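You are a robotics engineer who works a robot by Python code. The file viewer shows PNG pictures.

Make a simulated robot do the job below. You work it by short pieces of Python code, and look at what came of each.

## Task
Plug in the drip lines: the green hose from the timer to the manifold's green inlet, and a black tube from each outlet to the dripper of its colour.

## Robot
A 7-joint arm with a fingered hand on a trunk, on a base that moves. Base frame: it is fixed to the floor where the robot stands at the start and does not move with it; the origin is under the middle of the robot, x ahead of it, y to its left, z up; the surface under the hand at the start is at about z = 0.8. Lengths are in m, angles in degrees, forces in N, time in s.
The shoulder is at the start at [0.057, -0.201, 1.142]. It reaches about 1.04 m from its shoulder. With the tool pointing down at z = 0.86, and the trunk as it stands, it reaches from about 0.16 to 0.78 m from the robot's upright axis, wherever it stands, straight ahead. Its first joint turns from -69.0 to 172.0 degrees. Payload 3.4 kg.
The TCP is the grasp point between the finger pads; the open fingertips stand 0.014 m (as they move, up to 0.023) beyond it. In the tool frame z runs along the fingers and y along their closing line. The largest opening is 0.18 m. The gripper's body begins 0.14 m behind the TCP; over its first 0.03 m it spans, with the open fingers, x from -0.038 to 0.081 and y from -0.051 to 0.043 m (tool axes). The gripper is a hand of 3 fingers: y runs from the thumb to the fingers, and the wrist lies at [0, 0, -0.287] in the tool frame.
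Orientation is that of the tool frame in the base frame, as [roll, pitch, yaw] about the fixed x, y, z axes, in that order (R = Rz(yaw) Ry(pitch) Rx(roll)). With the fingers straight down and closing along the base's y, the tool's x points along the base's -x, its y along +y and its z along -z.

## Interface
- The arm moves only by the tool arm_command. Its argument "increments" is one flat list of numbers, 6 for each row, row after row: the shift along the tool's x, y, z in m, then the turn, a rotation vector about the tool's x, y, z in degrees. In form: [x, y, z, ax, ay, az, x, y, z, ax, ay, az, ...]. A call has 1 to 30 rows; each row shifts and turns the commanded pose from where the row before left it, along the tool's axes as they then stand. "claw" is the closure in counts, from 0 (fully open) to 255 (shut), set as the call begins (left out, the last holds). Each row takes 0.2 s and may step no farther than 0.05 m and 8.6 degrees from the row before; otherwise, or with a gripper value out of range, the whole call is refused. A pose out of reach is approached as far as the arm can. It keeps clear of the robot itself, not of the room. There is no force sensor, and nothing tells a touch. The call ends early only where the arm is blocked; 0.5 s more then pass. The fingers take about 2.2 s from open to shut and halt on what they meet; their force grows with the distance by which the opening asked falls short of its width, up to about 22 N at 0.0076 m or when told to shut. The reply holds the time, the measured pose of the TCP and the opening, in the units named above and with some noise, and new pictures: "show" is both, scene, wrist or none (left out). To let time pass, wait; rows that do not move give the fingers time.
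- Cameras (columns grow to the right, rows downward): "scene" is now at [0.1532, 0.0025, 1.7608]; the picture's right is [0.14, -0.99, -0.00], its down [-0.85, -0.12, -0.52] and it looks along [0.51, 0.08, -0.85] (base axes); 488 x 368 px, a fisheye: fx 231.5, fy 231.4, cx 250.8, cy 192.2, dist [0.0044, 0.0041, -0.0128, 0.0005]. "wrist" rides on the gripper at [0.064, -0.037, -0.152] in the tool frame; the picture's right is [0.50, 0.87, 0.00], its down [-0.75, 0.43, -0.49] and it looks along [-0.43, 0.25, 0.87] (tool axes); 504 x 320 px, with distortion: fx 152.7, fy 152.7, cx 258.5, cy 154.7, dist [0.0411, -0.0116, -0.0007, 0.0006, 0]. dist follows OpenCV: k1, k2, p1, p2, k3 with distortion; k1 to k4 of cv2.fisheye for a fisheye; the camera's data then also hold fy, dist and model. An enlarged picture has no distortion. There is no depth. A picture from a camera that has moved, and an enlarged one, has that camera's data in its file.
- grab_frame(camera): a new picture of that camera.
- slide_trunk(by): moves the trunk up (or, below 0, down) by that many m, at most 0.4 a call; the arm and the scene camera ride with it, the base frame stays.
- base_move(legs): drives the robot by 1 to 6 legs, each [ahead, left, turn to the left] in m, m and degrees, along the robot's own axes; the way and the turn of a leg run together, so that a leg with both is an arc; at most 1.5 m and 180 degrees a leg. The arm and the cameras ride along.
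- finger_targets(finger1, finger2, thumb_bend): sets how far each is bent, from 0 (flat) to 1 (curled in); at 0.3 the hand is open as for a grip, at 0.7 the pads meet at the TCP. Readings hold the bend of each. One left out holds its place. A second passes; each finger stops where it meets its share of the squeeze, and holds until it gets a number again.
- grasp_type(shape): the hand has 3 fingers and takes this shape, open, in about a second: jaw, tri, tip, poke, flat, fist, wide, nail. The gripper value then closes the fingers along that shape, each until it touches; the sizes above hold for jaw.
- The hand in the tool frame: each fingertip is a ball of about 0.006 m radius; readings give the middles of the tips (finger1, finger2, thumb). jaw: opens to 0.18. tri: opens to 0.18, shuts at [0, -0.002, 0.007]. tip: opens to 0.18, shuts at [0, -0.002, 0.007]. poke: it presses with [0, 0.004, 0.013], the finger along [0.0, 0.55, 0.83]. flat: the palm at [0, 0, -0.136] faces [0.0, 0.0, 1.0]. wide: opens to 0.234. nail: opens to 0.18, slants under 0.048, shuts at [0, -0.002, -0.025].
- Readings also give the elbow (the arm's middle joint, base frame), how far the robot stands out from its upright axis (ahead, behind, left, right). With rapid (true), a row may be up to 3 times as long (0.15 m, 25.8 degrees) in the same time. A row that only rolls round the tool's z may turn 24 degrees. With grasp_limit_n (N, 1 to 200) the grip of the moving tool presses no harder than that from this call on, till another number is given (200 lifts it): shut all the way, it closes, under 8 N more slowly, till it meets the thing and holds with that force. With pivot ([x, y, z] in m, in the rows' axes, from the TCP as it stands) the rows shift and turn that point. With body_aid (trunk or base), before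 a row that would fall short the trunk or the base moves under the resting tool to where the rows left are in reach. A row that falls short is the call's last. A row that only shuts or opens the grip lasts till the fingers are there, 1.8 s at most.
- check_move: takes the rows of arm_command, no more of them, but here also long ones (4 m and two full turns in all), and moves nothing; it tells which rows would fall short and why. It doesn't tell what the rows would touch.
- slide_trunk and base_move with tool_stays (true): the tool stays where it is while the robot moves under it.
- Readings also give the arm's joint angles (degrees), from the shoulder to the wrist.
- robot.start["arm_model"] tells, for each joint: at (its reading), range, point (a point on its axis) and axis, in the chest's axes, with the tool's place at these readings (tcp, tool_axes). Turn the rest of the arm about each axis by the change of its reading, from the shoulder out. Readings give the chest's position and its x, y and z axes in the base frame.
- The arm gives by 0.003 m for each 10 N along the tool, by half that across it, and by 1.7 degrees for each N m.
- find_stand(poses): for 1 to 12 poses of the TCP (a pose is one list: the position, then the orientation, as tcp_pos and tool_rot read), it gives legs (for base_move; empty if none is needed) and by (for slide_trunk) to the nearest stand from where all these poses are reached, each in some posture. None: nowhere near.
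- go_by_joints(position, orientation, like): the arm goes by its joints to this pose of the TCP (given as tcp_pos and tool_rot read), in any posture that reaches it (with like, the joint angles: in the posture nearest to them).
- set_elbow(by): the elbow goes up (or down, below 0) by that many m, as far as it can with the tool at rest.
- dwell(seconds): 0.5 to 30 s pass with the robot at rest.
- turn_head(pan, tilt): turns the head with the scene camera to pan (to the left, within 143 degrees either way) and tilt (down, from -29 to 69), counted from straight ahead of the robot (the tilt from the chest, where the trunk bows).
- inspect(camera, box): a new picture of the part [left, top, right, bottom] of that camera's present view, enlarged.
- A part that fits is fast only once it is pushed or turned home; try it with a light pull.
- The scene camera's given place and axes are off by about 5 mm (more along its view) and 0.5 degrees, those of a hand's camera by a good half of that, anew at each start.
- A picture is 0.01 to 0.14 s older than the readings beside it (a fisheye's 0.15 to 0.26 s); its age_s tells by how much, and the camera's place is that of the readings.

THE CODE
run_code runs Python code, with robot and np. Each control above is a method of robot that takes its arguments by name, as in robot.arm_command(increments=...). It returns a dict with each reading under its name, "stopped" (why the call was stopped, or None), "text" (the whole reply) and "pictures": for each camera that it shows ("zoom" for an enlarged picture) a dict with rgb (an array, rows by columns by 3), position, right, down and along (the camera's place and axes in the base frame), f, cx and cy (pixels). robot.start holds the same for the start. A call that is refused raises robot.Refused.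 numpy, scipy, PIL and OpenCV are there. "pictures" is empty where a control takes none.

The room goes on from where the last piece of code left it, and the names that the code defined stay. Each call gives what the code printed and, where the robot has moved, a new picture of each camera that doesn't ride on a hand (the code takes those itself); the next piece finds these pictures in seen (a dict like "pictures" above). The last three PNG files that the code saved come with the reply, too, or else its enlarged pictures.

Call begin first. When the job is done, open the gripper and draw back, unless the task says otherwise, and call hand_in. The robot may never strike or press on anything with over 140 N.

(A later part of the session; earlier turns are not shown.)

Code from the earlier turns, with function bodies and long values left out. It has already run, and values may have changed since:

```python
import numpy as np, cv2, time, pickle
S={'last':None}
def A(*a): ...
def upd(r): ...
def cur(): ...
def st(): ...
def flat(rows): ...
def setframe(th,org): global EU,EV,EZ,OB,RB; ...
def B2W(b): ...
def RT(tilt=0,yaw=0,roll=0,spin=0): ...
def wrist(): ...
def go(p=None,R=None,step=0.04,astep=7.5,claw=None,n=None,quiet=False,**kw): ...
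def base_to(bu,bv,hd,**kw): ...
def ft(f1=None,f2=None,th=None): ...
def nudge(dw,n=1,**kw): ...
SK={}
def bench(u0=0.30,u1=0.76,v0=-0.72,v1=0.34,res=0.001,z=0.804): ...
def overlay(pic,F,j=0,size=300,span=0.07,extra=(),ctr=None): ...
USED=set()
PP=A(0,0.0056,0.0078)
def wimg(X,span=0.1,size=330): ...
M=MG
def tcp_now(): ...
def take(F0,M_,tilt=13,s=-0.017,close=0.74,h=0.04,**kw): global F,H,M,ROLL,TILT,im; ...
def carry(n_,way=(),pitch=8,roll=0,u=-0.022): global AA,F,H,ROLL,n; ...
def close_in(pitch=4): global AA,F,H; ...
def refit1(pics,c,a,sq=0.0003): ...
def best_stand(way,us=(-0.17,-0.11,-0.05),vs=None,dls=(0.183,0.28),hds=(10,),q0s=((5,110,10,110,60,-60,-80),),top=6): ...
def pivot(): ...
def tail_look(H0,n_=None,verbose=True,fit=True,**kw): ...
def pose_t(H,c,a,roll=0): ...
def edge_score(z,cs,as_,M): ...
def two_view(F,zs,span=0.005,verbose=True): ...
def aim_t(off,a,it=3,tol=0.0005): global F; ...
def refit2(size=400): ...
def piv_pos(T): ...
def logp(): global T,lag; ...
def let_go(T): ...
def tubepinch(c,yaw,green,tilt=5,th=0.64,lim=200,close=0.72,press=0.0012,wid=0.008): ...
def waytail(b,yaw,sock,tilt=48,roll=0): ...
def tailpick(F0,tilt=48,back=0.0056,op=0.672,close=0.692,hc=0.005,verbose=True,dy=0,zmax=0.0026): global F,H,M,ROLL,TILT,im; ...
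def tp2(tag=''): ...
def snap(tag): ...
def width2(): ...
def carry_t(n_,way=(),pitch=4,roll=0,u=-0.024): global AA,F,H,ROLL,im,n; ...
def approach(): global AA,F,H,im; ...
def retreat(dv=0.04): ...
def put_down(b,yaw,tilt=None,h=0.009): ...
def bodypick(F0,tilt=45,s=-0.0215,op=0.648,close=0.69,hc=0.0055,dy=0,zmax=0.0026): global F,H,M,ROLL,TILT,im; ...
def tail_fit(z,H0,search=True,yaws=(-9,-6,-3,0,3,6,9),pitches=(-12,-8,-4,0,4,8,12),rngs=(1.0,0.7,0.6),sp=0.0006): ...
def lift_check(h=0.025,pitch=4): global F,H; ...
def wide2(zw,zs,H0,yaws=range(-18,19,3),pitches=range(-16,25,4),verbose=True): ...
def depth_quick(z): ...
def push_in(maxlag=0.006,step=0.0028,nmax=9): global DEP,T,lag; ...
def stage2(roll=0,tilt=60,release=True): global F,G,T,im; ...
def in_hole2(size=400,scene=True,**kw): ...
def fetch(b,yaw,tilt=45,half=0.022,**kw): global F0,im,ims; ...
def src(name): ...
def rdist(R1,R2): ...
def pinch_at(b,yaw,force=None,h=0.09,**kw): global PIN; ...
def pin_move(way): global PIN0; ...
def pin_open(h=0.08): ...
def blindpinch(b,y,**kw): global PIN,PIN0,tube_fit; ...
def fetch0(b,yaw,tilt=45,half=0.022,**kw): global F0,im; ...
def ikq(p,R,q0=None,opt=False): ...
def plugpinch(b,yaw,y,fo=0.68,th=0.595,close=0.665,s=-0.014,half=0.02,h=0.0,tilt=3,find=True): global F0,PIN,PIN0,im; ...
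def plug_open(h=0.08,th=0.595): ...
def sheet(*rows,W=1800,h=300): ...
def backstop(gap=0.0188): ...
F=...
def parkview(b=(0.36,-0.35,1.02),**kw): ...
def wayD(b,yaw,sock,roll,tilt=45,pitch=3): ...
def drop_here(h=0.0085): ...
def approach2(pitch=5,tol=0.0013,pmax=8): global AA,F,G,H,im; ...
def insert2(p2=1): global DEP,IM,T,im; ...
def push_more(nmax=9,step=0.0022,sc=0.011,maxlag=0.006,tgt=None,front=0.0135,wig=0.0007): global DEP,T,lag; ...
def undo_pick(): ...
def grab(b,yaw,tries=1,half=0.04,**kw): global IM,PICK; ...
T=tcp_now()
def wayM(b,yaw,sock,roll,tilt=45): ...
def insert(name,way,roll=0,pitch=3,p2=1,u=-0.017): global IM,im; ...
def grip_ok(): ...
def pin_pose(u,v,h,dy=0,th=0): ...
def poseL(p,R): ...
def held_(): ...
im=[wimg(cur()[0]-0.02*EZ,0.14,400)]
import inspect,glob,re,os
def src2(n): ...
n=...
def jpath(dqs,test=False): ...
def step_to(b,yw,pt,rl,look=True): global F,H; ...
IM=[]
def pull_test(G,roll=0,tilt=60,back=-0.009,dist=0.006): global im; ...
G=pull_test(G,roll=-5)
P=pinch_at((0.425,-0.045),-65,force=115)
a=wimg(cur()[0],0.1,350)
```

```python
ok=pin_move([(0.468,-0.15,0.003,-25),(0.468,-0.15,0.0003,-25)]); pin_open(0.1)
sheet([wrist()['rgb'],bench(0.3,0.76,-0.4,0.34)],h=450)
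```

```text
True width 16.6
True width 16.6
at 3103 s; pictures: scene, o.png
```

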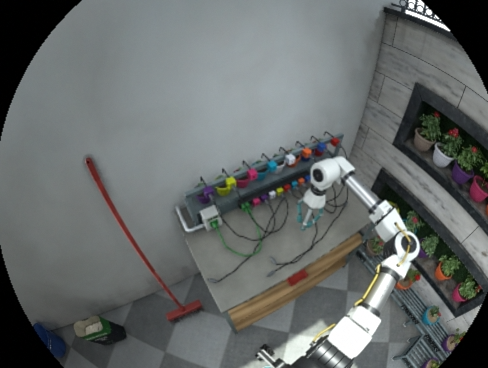

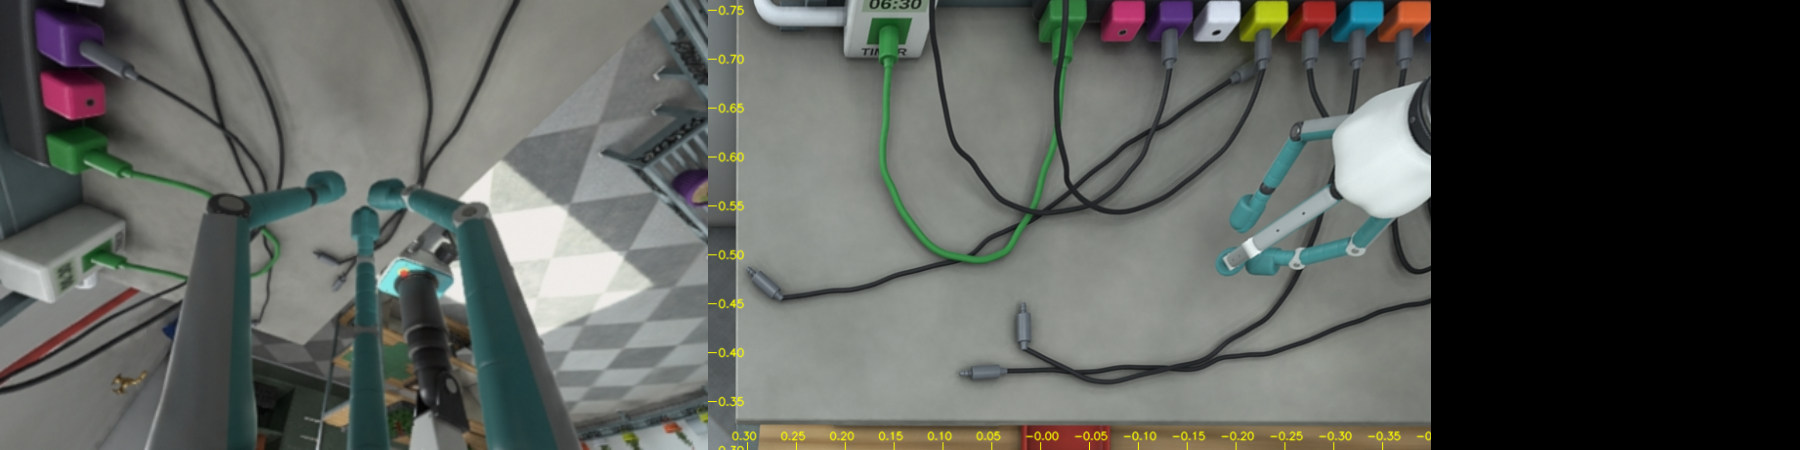

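```python
r=go(B2W([0.43,0.0,0.91]),RT(3,40,0,0),step=0.035); st()
P=plugpinch((0.428,0.017),0,0,close=0.68); print(P); I1=list(im)
if P is not None:
    y0=P[1]
    ok=pin_move([(0.43,0.02,0.02,10),(0.44,0.08,0.025,60-y0),(0.428,0.175,0.012,102-y0),(0.43,0.165,0.0003,105-y0)])
    I1.append(wimg(cur()[0],0.12,300))
    if ok: plug_open(0.1)
st(); sheet(I1,[bench()],h=400)
```

```text
t 3105.3 p [0.4237, 0.0694, 0.9114] rot [179.8, 3.1, -131.0] w 0.0147 q [-1.3, 107.9, 15.7, 104.9, -72.0, 84.8, 78.9] base [-0.1643, 0.3043, 19.5] trunk [-0.196, 0.346]
plug [0.4227 0.0157 0.8087] 2 sc 2.33 [77]
z -0.3 -0.3
width 20.5 [ 10.    7.4   6.8 -10.3   7.2   8.3   0.  -13.2   8.7] [0.68, 0.68, 0.68]
(array([0.4125, 0.089 , 0.8086]), np.float64(1.614945312278777))
True width 22.2
True width 22.2
True width 21.8
True width 21.8
t 3122.3 p [0.3944, 0.2275, 0.9158] rot [179.9, 2.9, -66.8] w 0.0225 q [-23.6, 126.2, 35.7, 107.9, -61.2, 75.5, 31.5] base [-0.1644, 0.3044, 19.5] trunk [-0.196, 0.346]
at 3122 s; pictures: scene, o.png
```

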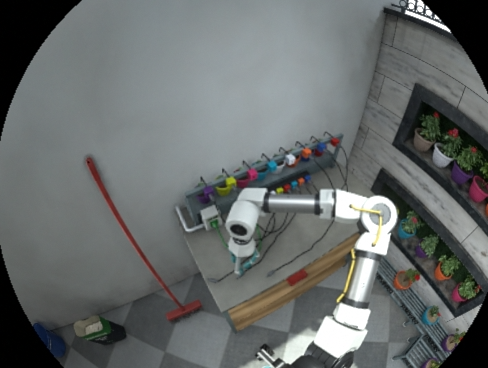

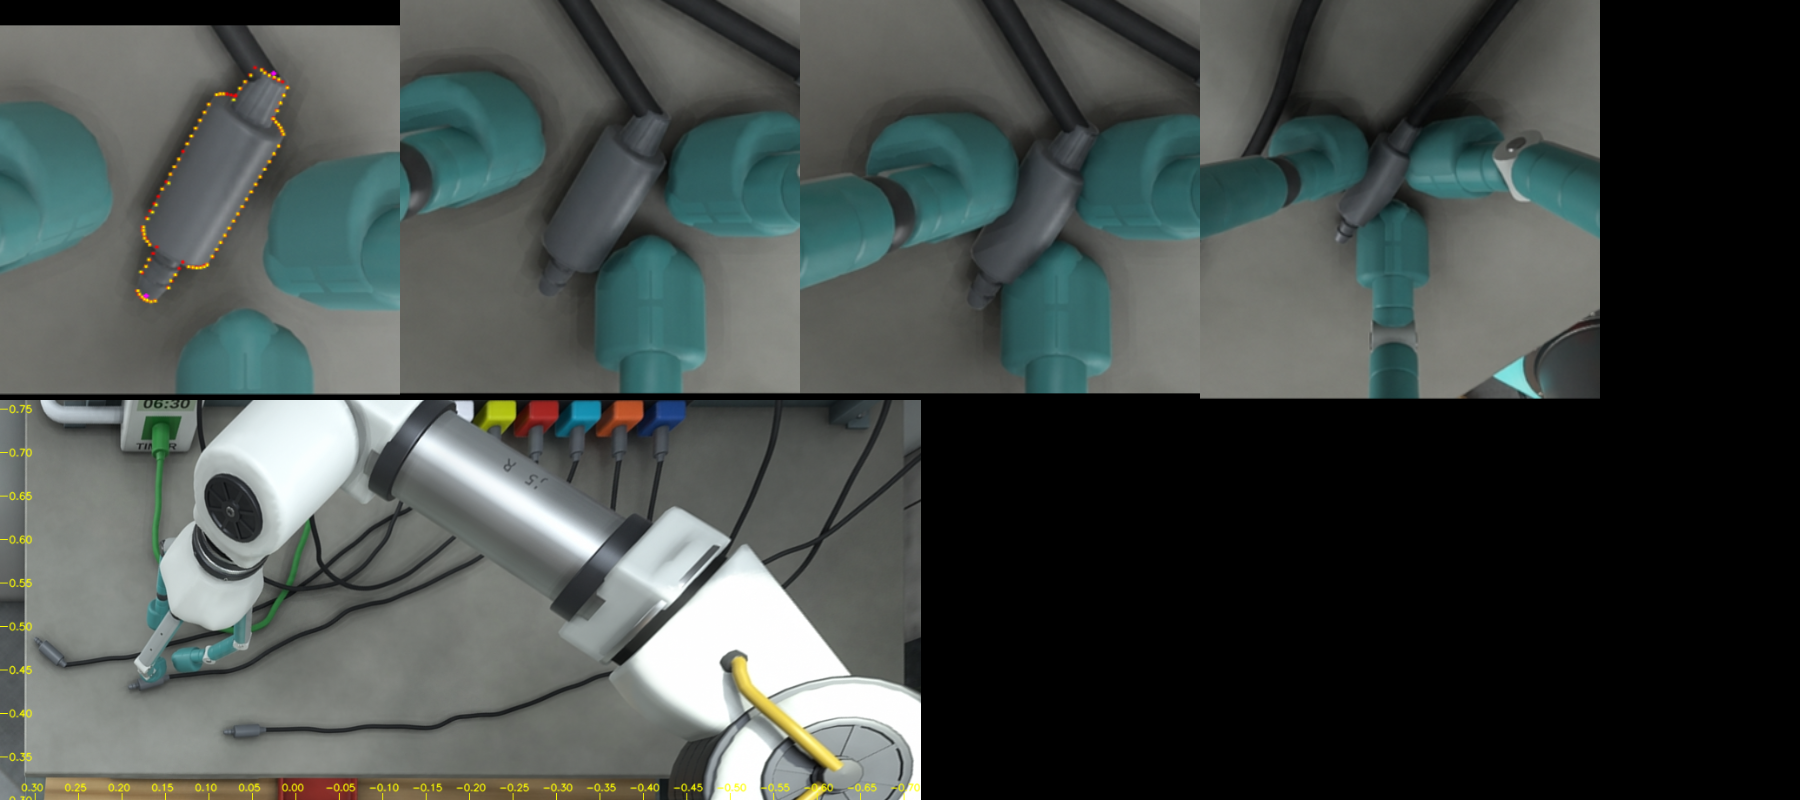

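```python
r=go(B2W([0.40,0.0,0.93]),RT(3,92,0,0),step=0.035)
base_to(-0.12,0.41,10); upd(robot.dwell(seconds=2.5)); st()
P=plugpinch((0.379,0.055),92,92,close=0.68); print(P); I1=list(im)
if P is not None:
    y0=P[1]
    ok=pin_move([(0.38,0.06,0.006,0),(0.38,0.17,0.006,90-y0),(0.385,0.268,0.006,90-y0),(0.385,0.265,0.0003,90-y0)])
    I1.append(wimg(cur()[0],0.12,300))
    if ok: plug_open(0.1)
st(); sheet(I1,[bench()],h=400)
```

```text
base [-0.1213  0.4096  9.73  ]
t 3129.7 p [0.3828, 0.1382, 0.9272] rot [-180.0, 3.4, -78.9] w 0.0225 q [-3.7, 99.5, 27.1, 105.4, -75.2, 97.1, 28.0] base [-0.1801, 0.3828, 19.1] trunk [-0.195, 0.347]
plug [0.3802 0.0558 0.8087] 94 sc 2.19 [75]
z -0.7 -0.7
width 21.9 [ 10.1   8.    6.8 -10.2   7.7   8.5  -0.3 -14.    8.7] [0.67, 0.67, 0.68]
(array([0.3582, 0.1106, 0.8086]), np.float64(93.79500712500753))
True width 21.3
True width 21.3
True width 21.3
True width 21.3
t 3146.5 p [0.3323, 0.3169, 0.9155] rot [179.9, 2.5, -81.0] w 0.0232 q [-18.3, 127.3, 32.3, 116.3, -60.7, 72.1, 51.6] base [-0.1781, 0.387, 18.9] trunk [-0.195, 0.347]
at 3146 s; pictures: scene, o.png
```

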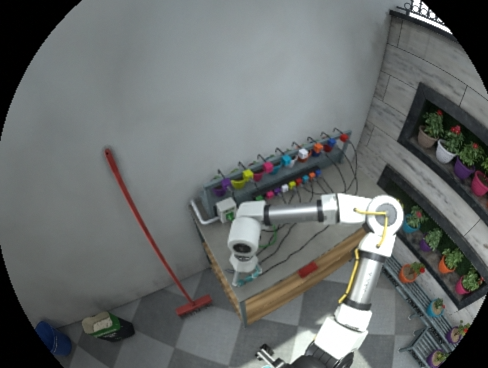

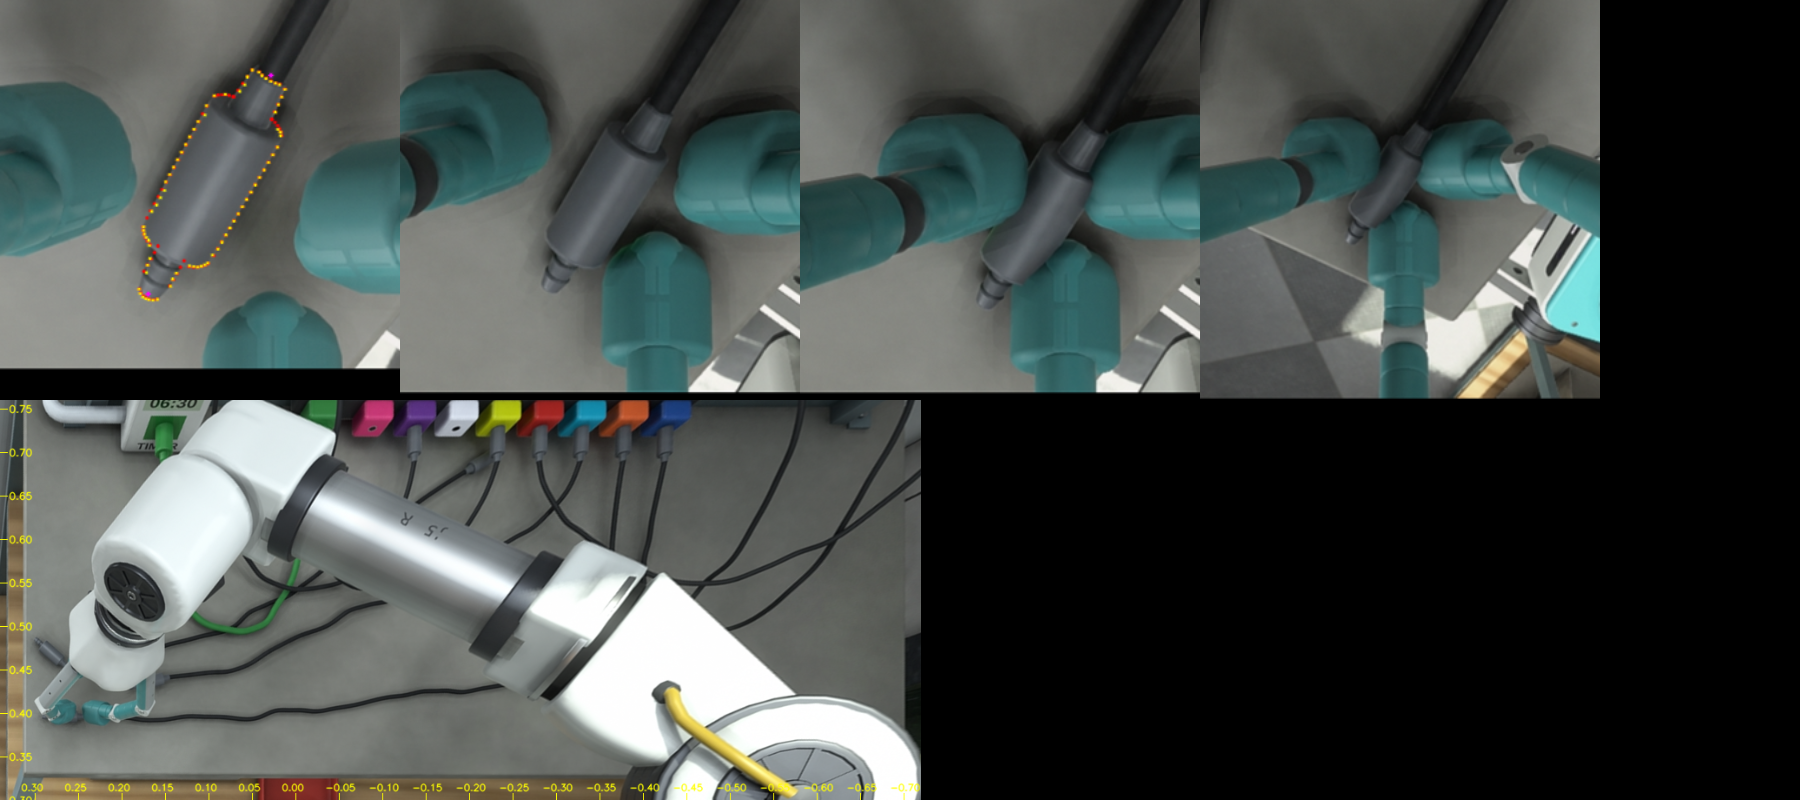

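```python
r=go(B2W([0.42,0.0,0.97]),RT(10,0,0,-90),step=0.035); st()
wm=wayM((0.44,-0.29),-75,'Mwhite',0)
o=best_stand(wm,us=(-0.23,-0.17,-0.11),vs=(0.2,0.26,0.32,0.38),dls=(0.2,),q0s=((-6,120,10,103,-109,83,105),),top=8)
sheet([wrist()['rgb']],[bench()],h=400)
```

```text
t 3148.6 p [0.4165, 0.0671, 0.9677] rot [-170.1, 0.1, -81.0] w 0.0233 q [14.5, 88.8, 25.0, 102.7, -89.1, 108.4, 22.0] base [-0.1781, 0.3869, 18.9] trunk [-0.195, 0.347]
35 (-0.11, 0.38, 10, 0.2) elbow v -0.18 [  21.  112.  -27.  100. -117.   72.  100.] [  18.  108.  -28.   99. -122.   71.  104.] [ 31.  81. -14.  73. -96.  48.  -6.]
34 (-0.11, 0.32, 10, 0.2) elbow v -0.23 [  13.  113.  -18.  106. -117.   78.  108.] [   8.  109.  -16.  106. -122.   77.  111.] [-19. 103.  12.  81. -81.  29.   8.]
29 (-0.11, 0.26, 10, 0.2) elbow v -0.29 [   2.  116.   -6.  111. -115.   82.  116.] [  -7.  113.   -3.  111. -119.   81.  120.] [-19. 112.   8.  88. -88.  24.  26.]
27 (-0.17, 0.26, 10, 0.2) elbow v -0.27 [ -14.  117.    8.  100. -112.   80.  112.] [ -22.  117.   10.  100. -115.   77.  117.] [-38. 115.  25.  76. -77.  25.  15.]
25 (-0.17, 0.32, 10, 0.2) elbow v -0.22 [  -7.  114.    1.   96. -115.   76.  105.] [ -16.  113.    4.   95. -117.   74.  109.] [-41. 110.  28.  69. -66.  26.  -2.]
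22 (-0.17, 0.2, 10, 0.2) elbow v -0.31 [ -22.  122.   16.  104. -109.   84.  120.] [ -29.  123.   17.  103. -112.   80.  124.] [-38. 121.  25.  81. -88.  25.  33.]
20 (-0.17, 0.38, 10, 0.2) elbow v -0.17 [  -1.  111.   -6.   89. -116.   72.   97.] [  -9.  108.   -2.   89. -119.   70.  101.] [-46. 108.  31.  62. -53.  28. -20.]
18 (-0.11, 0.2, 10, 0.2) elbow v -0.34 [ -10.  119.    6.  115. -111.   86.  124.] [ -19.  119.    8.  114. -115.   83.  129.] [-23. 120.  10.  93. -99.  23.  46.]
at 3149 s; pictures: scene, o.png
```

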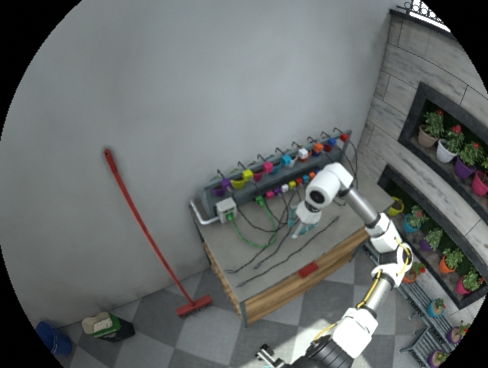

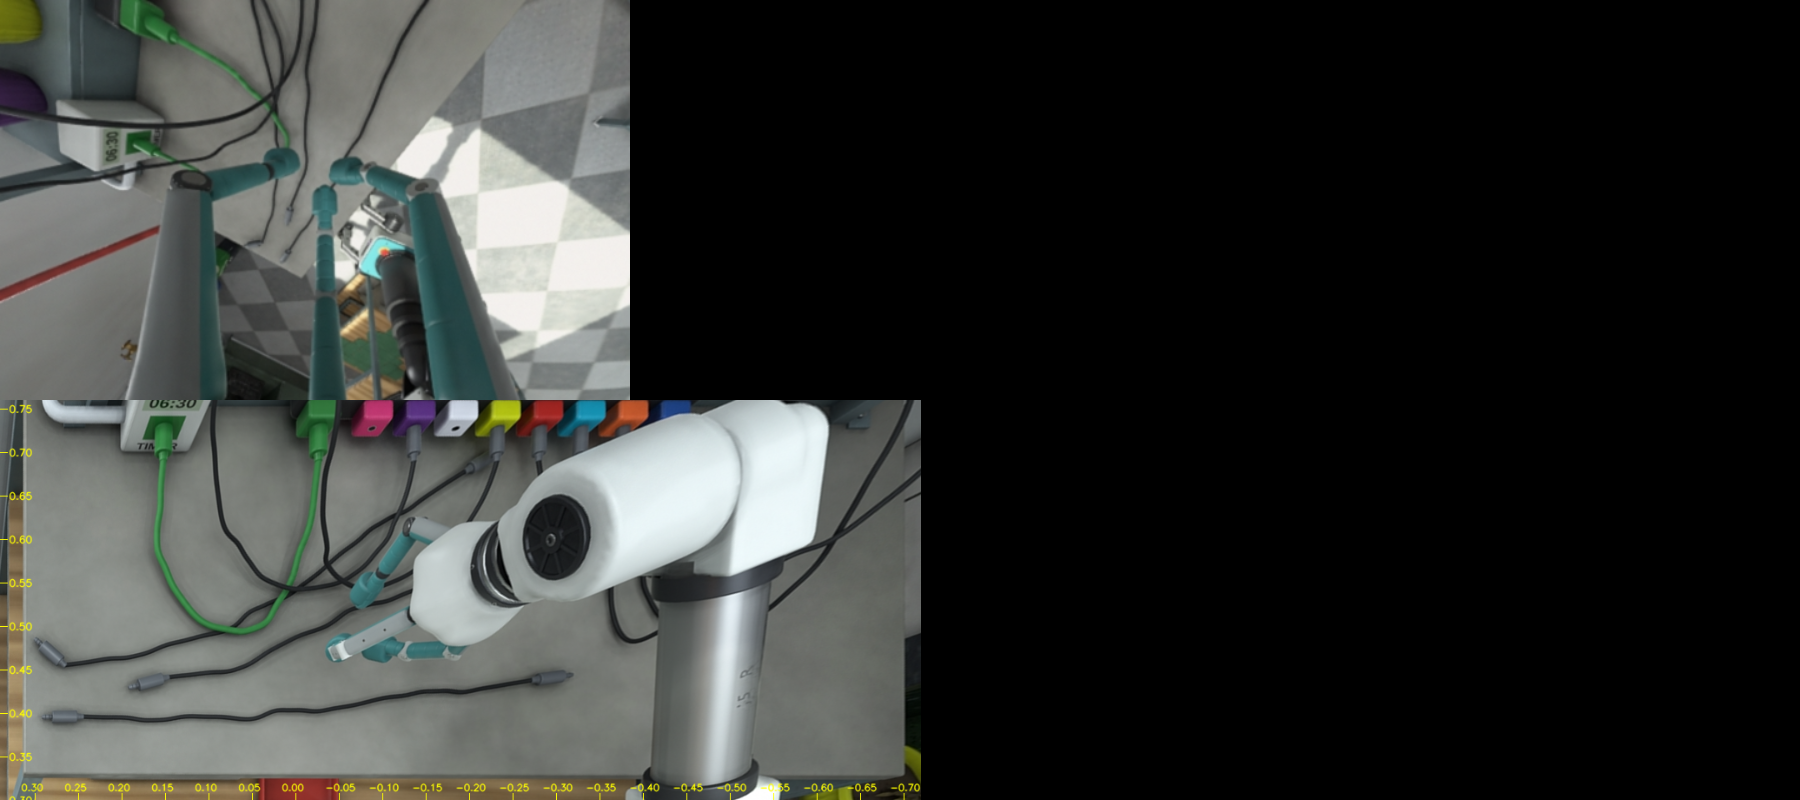

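```python
base_to(-0.11,0.36,10); upd(robot.dwell(seconds=3)); 
r=go(B2W([0.45,-0.12,0.97]),RT(25,-25,0,-90),step=0.035); r=robot.set_elbow(by=0.12); upd(r); st()
r=go(B2W([0.44,-0.24,0.92]),RT(42,-78,0,-90),step=0.035); st()
ok=grab((0.439,-0.293),-80,tries=2,tilt=45,s=-0.021,th=0.56,half=0.025); print(ok); st(); sheet(IM)
```

```text
base [-0.1089  0.3578 10.33  ]
t 3159.3 p [0.4617, -0.0462, 0.9708] rot [-155.0, -0.6, -105.9] w 0.0233 q [-42.4, 82.0, 79.9, 109.1, -104.7, 99.8, 41.1] base [-0.1631, 0.3384, 19.1] trunk [-0.195, 0.347]
t 3161.6 p [0.4707, -0.1697, 0.9217] rot [-138.3, 0.0, -159.6] w 0.0233 q [-46.1, 86.7, 71.6, 106.5, -131.3, 109.1, 88.9] base [-0.1631, 0.3384, 19.1] trunk [-0.207, 0.335]
hunt [ 0.442 -0.304  0.809] -84 1.71
bodypick err mm: s 0.3 y 1.1 z 2.7 [72] plug z 5.8 [[0.0168, 0.0091, 0.0074], [-0.0167, 0.0095, 0.0072]]
   now s 0.7 y 0.2 z 1.9 [[0.0168, 0.0091, 0.0074], [-0.0163, 0.0095, 0.0071]]
   now s -0.3 y 0.5 z -0.0 [[0.0171, 0.0084, 0.0059], [-0.0168, 0.0092, 0.0062]]
a [ 11.9   6.7   6.7 -11.8   6.9   7.2  -0.7 -37.2   6.7] [0.67, 0.67, 0.56]
b z 816.4 [ 12.2   8.2   4.8  -9.1   7.5   5.7  -0.7 -37.2   6.7] [0.67, 0.68, 0.56]
3174.5  ang [-90.3   4.8] inhand [-8.1 43. ] e [-4.3 -0.4  0.7] [63] rms 0.60 sc 2.23 piv [1.7 2.  7.8]
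width 25.1 [ 14.3   2.6   7.1 -10.8   1.4   8.6  -0.7 -37.2   6.7] [0.67, 0.68, 0.56]
True
t 3174.5 p [0.4768, -0.2132, 0.8256] rot [-132.2, -0.2, -163.3] w 0.0275 q [-49.0, 86.1, 59.6, 104.1, -139.4, 99.6, 98.8] base [-0.1632, 0.3385, 19.1] trunk [-0.198, 0.344]
at 3175 s; pictures: scene, o.png
```

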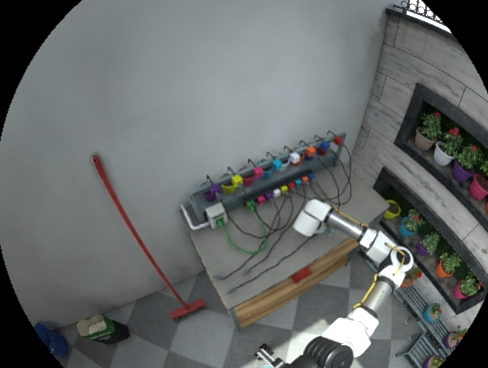

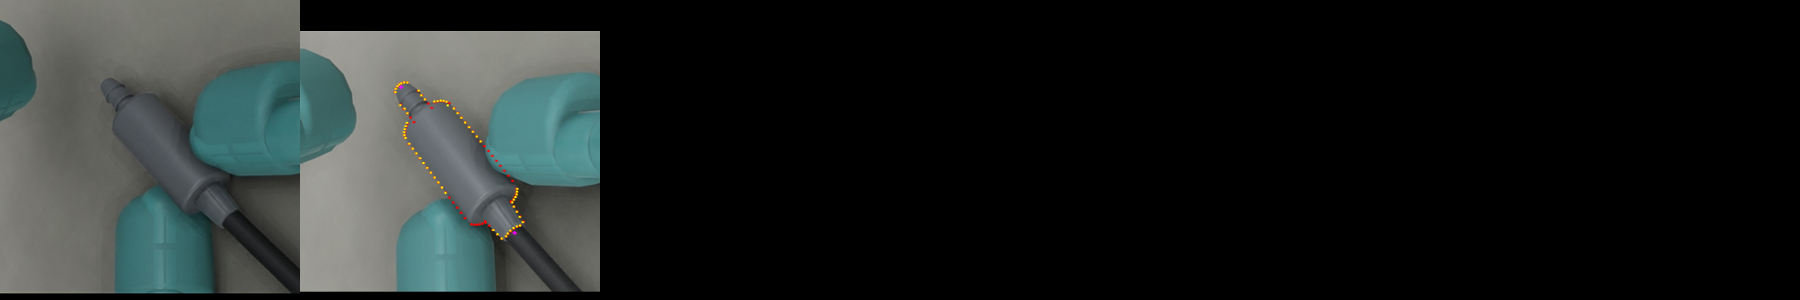

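```python
def grip_ok():
    T=np.array(S['last']['fingertips']); y=T[:2,1]
    return F['sc']>0.8 and F['n'][0]>=20 and abs(F['inh'][0])<9 and 0.0062<y.mean()<0.0135 and abs(y[0]-y[1])<0.0035 and 0.0203<width2()<0.0245
undo_pick()
ok=grab((0.441,-0.29),-85,tries=3,tilt=45,s=-0.021,th=0.56,half=0.025); print(ok); st(); sheet(IM)
```

```text
hunt [ 0.439 -0.316  0.809] -85 1.88
bodypick err mm: s 0.1 y 0.4 z 2.0 [73] plug z 5.7 [[0.0175, 0.0089, 0.0071], [-0.017, 0.0086, 0.0069]]
   now s 0.3 y 0.2 z 1.8 [[0.0175, 0.0089, 0.0071], [-0.017, 0.0086, 0.0069]]
   now s 0.5 y 0.1 z 2.2 [[0.0179, 0.0081, 0.0078], [-0.0169, 0.0086, 0.0056]]
a [ 10.2   6.5   6.5 -12.2   6.5   7.5  -0.7 -37.2   6.7] [0.67, 0.67, 0.56]
b z 816.2 [ 11.8   4.2   8.1 -10.1   5.3   7.9  -0.7 -37.2   6.7] [0.67, 0.68, 0.56]
3190.4  ang [-83.9   1.7] inhand [ 0.3 46.2] e [-6.8 -1.4  0.1] [55] rms 0.66 sc 2.04 piv [0.8 9.  9.1]
width 21.5 [ 11.6   8.8   9.3  -9.9   9.2   9.   -0.7 -37.2   6.7] [0.66, 0.67, 0.56]
True
t 3190.4 p [0.4779, -0.2204, 0.8272] rot [-132.0, -0.4, -165.4] w 0.0335 q [-45.5, 86.7, 56.0, 102.1, -139.3, 100.1, 99.2] base [-0.1632, 0.3384, 19.1] trunk [-0.198, 0.344]
at 3190 s; pictures: scene, o.png
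```

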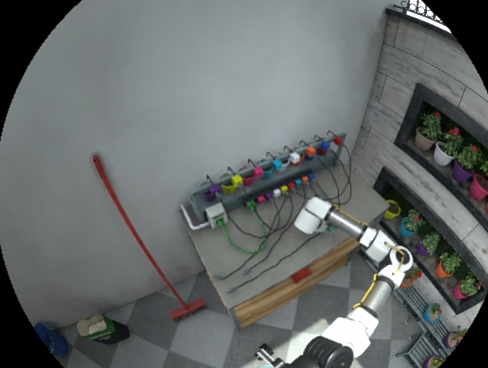

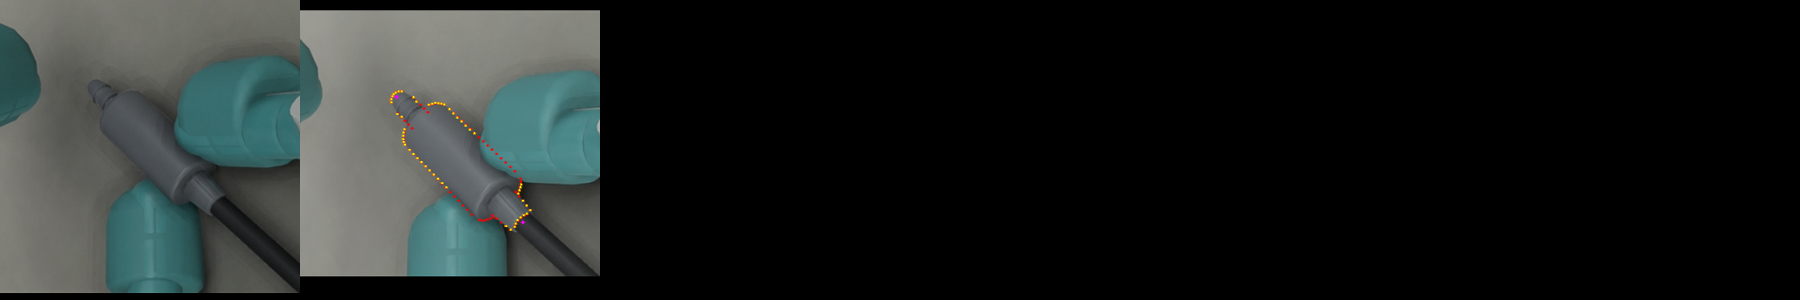

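```python
ok=insert('Mwhite',way=[([0.44,-0.31,0.90],-75,3,0),([0.50,-0.265,0.95],-50,3,0),([0.58,-0.21,0.93],-25,3,0),([0.645,-0.168,0.875],-6,3,0)],roll=0,pitch=3,p2=1); print(ok); st(); sheet(IM,[bench()],h=300)
```

```text
True width 21.7 [-42.9, 85.4, 51.4, 86.8, -97.2, 37.5, 5.5]
3197.5 holes 2 True tip [-16.1   0.4  -0.6] ang [-1.4  7.2] inhand [-1.4 42.3] e [-5.9 -0.8 -0.5] [40] rms 0.54 sc 1.48 piv [0.9 9.5 9.2]
two views: t [1.  1.5] sc 2.19 [42, 48] rms 0.65 tip [-15.5   0.9  -1.3] [-1.5  7.7] e [-5.4 -0.2 -1.7] sd [0.06 0.05 0.08 0.17 0.27]
 [ 11.8   9.9   9.4  -9.9   9.2   9.   -0.7 -37.2   6.7] [0.66, 0.67, 0.56]
  aim [-2.9  0.9  0.5] [-0.4  0.9] 2 True
two views: t [2. 2.] sc 2.03 [34, 36] rms 0.68 tip [-3.1  1.1  0.4] [-0.   0.8] e [-5.6 -0.3 -1.7] sd [0.07 0.06 0.1  0.2  0.37]
 [ 11.8   9.9   9.4  -9.9   9.2   9.   -0.7 -37.2   6.7] [0.66, 0.67, 0.56]
  cmd 2.2 lag 1.1 piv [-32.3   0.1   1. ] [10. 11.  9. -9. 10.  9.] depth [ 1.4  9.5 -2.   1. ]
  cmd 4.4 lag 1.4 piv [-30.5   0.2  -0.3] [11. 12.  9. -9. 10.  9.] depth [ 1.4 10.   0.  -2. ]
True
t 3201.3 p [0.6886, -0.0536, 0.8571] rot [-137.5, 0.5, -80.2] w 0.0356 q [-43.3, 93.7, 49.3, 77.4, -85.7, 42.7, -1.2] base [-0.1632, 0.3384, 19.1] trunk [-0.198, 0.344]
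at 3201 s; pictures: scene, o.png
```

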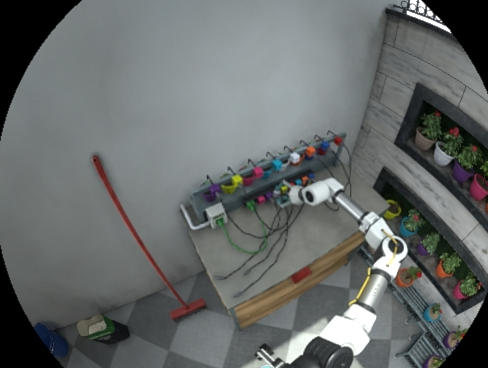

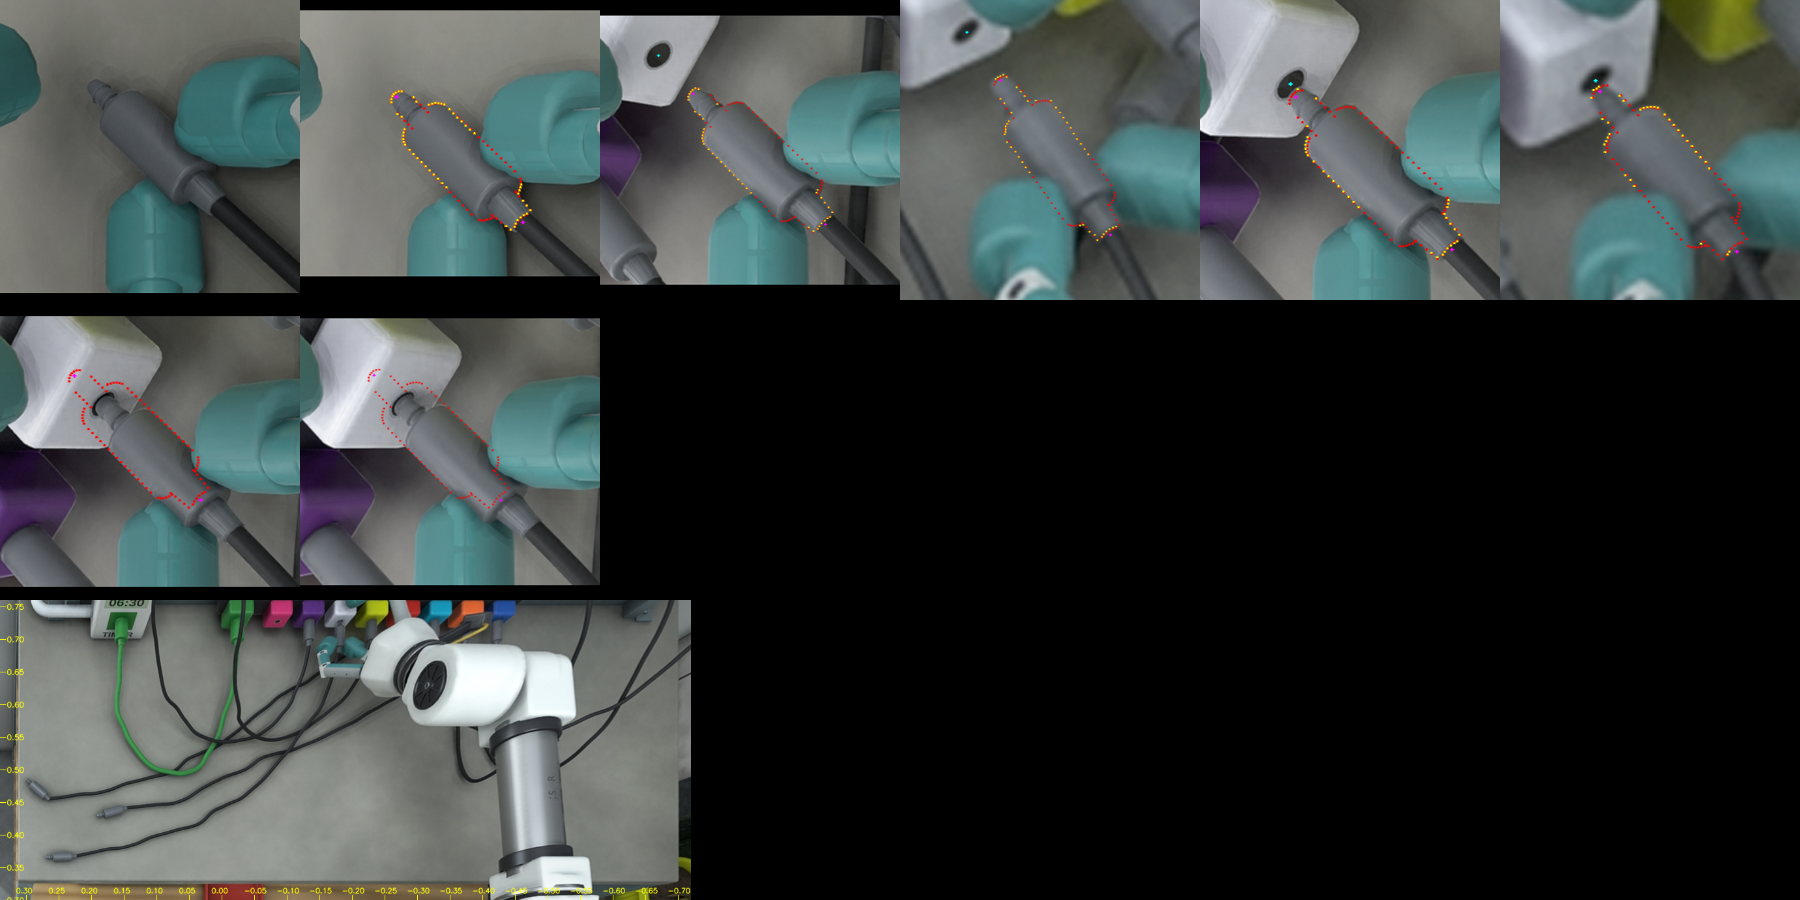

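```python
def push_blind(utgt=-0.0265,nmax=4,step=0.0022,sc=0.006,wig=0.0007):
    global T,im
    T=tcp_now(); t0=T['tcp'][0].copy(); e=np.clip(F['e'],-0.0035,0.0035); tgt=A(0,-0.8*e[1],-0.8*e[2]); cum=max(S['lag'],0); q=piv_pos(T); im=[]
    for i in range(nmax):
        ev,ez=(tgt-q)[1:]; s_=step if np.hypot(ev,ez)<0.0025 else 0.0002
        d=A(s_,0.7*ev*(abs(ev)>0.0005),0.8*ez*(abs(ez)>0.0005))
        R=cur()[1]; ws=[A(0,wig,wig),A(0,-2*wig,0),A(0,0,-2*wig),A(0,wig,wig)]; upd(robot.arm_command(increments=flat([list(R.T@RB@(d/4+w_))+[0,0,0] for w_ in ws])))
        cum+=s_; T=tcp_now(); lag=cum-(T['tcp'][0]-t0)@EU; q=piv_pos(T); tp=np.array(S['last']['fingertips'])[:2]
        print('  cmd %.1f lag %.1f piv'%(cum*1000,lag*1000),(q*1000).round(1),(tp*1000).round().ravel())
        im.append(overlay(T['pic'],dict(c=SK[n].copy(),a=EU,M=M),None,size=400,span=0.06,ctr=SK[n]-0.018*EU))
        if q[0]>utgt or lag>0.006 or abs(tp[0,1]-tp[1,1])>sc: break
    S['lag']=lag
push_blind(); sheet(im,h=400)
```

```text
cmd 3.6 lag 1.8 piv [-29.4   0.5   0.6] [11. 13.  9. -9. 11.  9.]
  cmd 5.8 lag 1.5 piv [-27.6  -0.6  -0.6] [11. 13.  9. -8. 12.  9.]
  cmd 8.0 lag 2.5 piv [-26.4  -0.1   1.5] [11. 13.  9. -8. 12.  9.]
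at 3205 s; pictures: scene, o.png
```

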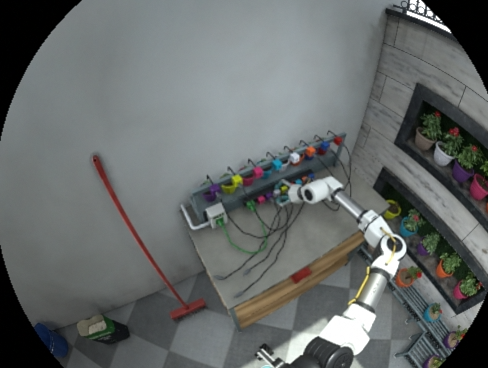

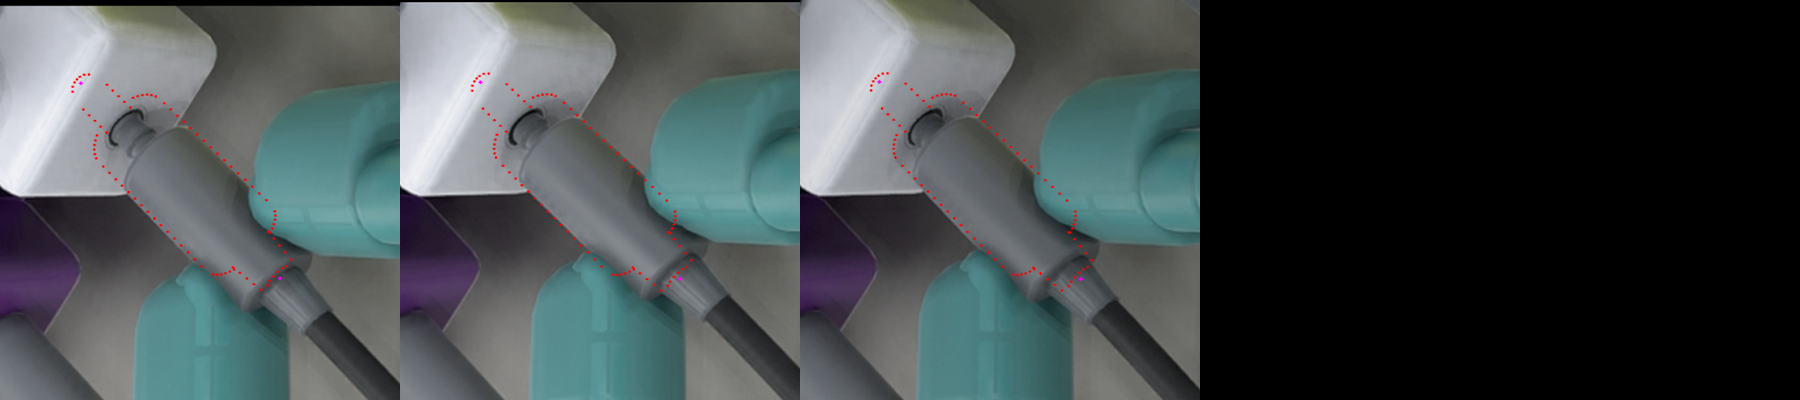

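```python
push_blind(utgt=-0.0238,nmax=2); I1=list(im)
t=''
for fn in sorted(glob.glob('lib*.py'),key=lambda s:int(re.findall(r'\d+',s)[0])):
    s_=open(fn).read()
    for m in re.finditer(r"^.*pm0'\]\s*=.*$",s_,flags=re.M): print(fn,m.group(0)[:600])
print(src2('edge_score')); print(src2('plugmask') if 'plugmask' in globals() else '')
z=T['pic']; print(z.keys()); sheet(I1+[z['rgb'],np.dstack([(z['pm0']>0).astype(np.uint8)*255]*3) if 'pm0' in z else z['rgb']],h=400)
```

```text
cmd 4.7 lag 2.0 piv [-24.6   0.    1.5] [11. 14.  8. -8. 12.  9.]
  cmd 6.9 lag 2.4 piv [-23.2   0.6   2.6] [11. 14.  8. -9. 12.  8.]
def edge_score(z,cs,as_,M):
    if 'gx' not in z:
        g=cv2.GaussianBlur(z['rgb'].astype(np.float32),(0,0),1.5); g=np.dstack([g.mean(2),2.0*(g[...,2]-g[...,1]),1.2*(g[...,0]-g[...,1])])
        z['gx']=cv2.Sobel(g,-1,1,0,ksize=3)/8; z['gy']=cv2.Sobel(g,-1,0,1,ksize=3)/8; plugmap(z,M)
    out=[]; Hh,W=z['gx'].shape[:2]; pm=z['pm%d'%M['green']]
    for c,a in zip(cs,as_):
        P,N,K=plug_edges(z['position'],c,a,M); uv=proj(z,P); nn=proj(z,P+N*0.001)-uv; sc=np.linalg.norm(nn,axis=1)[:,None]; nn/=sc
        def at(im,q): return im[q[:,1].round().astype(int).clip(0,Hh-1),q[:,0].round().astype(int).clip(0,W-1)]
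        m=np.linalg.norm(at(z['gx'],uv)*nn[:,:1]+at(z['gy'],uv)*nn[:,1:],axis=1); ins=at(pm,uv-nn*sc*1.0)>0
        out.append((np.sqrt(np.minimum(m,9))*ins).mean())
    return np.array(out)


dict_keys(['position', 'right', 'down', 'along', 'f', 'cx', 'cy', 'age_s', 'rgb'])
at 3207 s; pictures: scene, o.png
```

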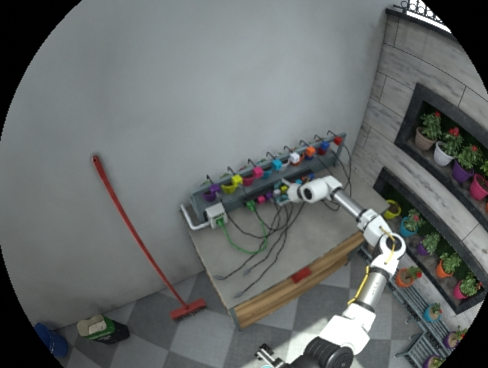

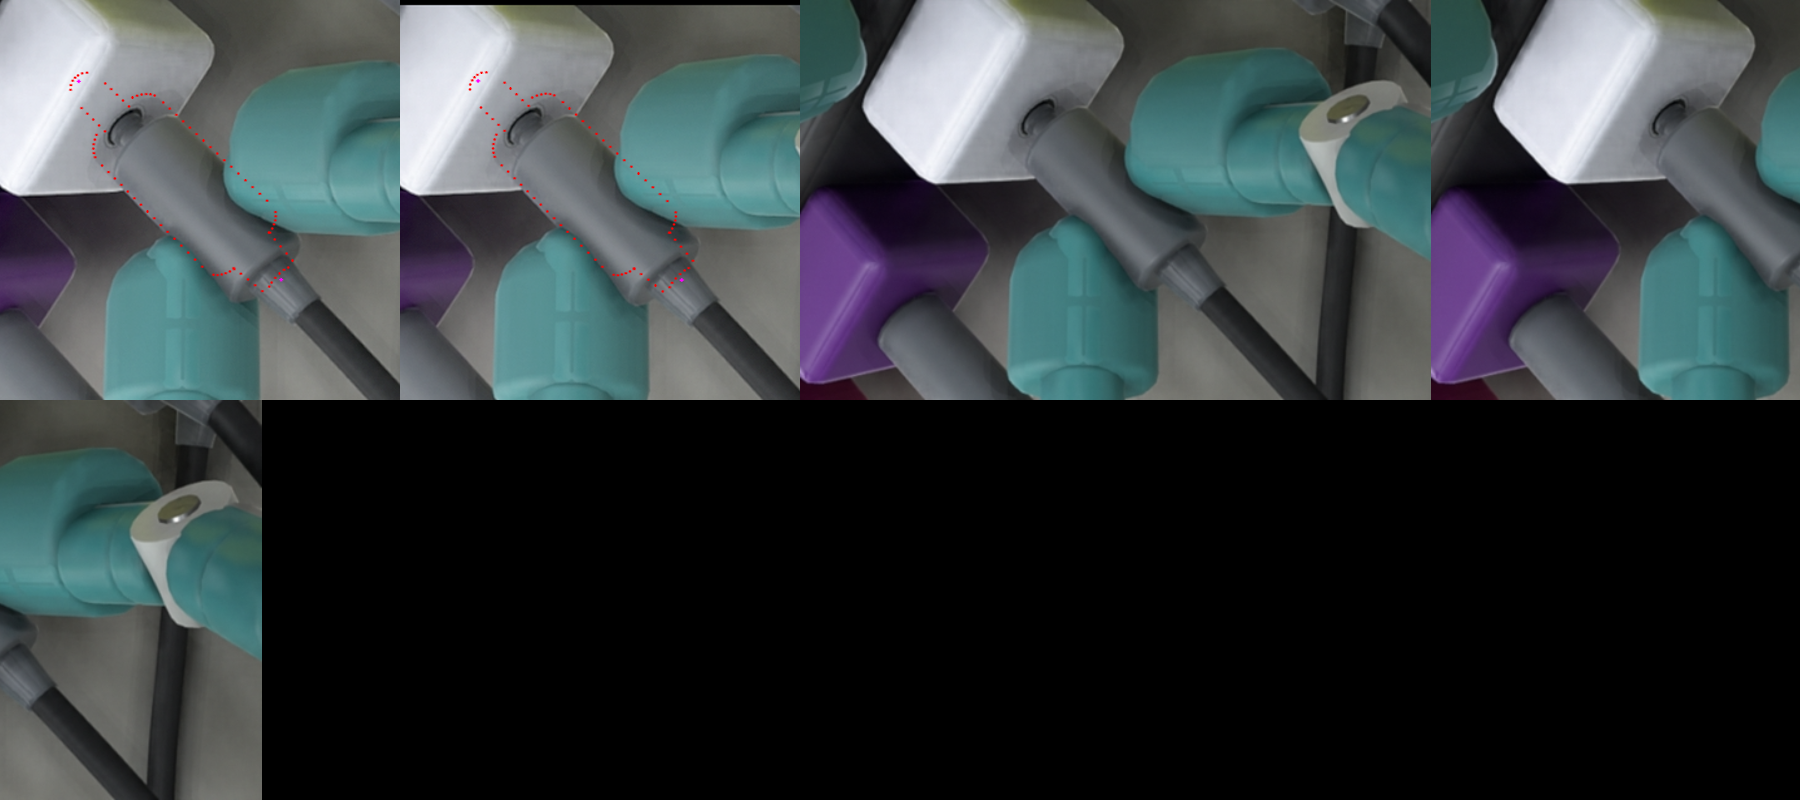

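```python
def rel_look(roll=0,tilt=60):
    global G,im
    nudge(-max(S['lag'],0.001)*EU,2); ft(0.645,0.645,0.58); nudge(-0.014*EU+0.005*EZ,2)
    R=RT(tilt,0,roll,-90); X=SK[n]+RB@A(-0.052,0,0.008); r=go(X-R@PP,R,step=0.01)
    G=in_hole2(size=400); im=[G['img']]
rel_look(); st(); sheet(im,h=400)
```

```text
in hole [ 1.5  7.5 -4.   4. ] [28, 49] rms 0.68 gap 5.7 tip [6.1 0.4 0.2] [-1.9  1.7]
t 3210.5 p [0.6615, -0.0598, 0.8599] rot [-119.9, -0.2, -81.0] w 0.034 q [-41.5, 78.8, 48.7, 91.3, -103.2, 26.0, 6.6] base [-0.1633, 0.3384, 19.1] trunk [-0.198, 0.344]
at 3210 s; pictures: scene, o.png
```

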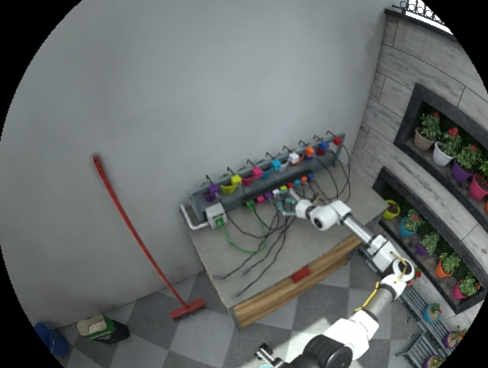

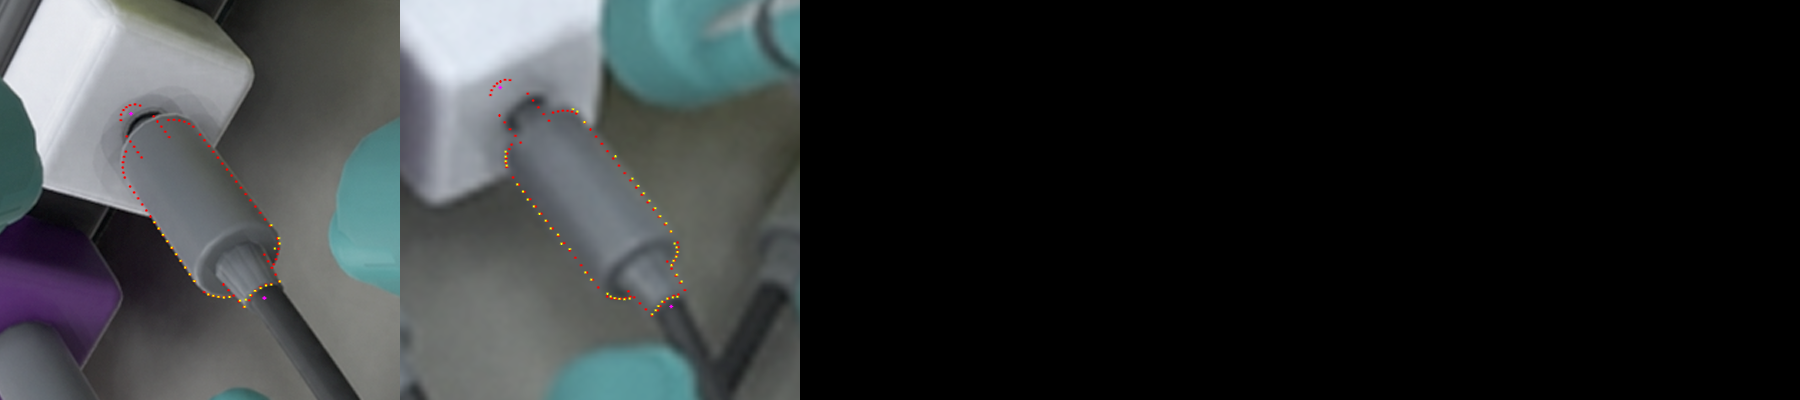

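```python
G=stage2(roll=0,release=False); st(); sheet(im)
```

```text
in hole [ 1.6  5.5 -2.   1. ] [28, 51] rms 0.70 gap 5.7 tip [6.1 0.4 0.2] [-2.   1.9]
pinch err [ 0.4 -0.   0.7] 1
 [  7.7   4.6   5.8  -7.4   2.8   7.3  -1.  -36.    7. ] [0.69, 0.69, 0.57]
  cmd 2.8 lag 2.2 piv [-40.6  -1.2   0.5] [ 8.  5.  6. -8.  4.  6.] depth [ 1.1 12.5  2.  -2. ]
  cmd 5.6 lag 3.8 piv [-39.4  -1.5   0. ] [ 9.  4.  6. -7.  5.  6.] depth [ 1.1 12.5  2.  -2. ]
  cmd 8.4 lag 4.8 piv [-36.8   1.5  -2.7] [ 7.  6.  8. -9.  6.  8.] depth [ 1.2 12.   0.  -2. ]
  cmd 9.4 lag 5.1 piv [-33.8  -0.2   1.3] [  8.   2.   8. -10.   2.   8.] depth [ 0.8 10.5 -2.  -2. ]
  cmd 12.2 lag 5.1 piv [-31.    0.8   0.2] [  8.   2.   8. -10.   2.   8.] depth [ 0.9 12.5  0.  -2. ]
  cmd 15.0 lag 7.5 piv [-31.2   0.4  -0.1] [  6.   3.   8. -10.   3.   8.] depth [ 0.8 12.5  0.   1. ]
in hole [ 1.7 12.5  0.   1. ] [29, 44] rms 0.82 gap -0.6 tip [12.4 -0.   0.4] [-0.6  1.2]
t 3221.6 p [0.6704, -0.057, 0.8567] rot [-120.0, 0.4, -81.0] w 0.0316 q [-40.5, 80.5, 46.4, 89.7, -101.9, 24.6, 6.9] base [-0.1632, 0.3384, 19.1] trunk [-0.198, 0.344]
at 3222 s; pictures: scene, o.png
```

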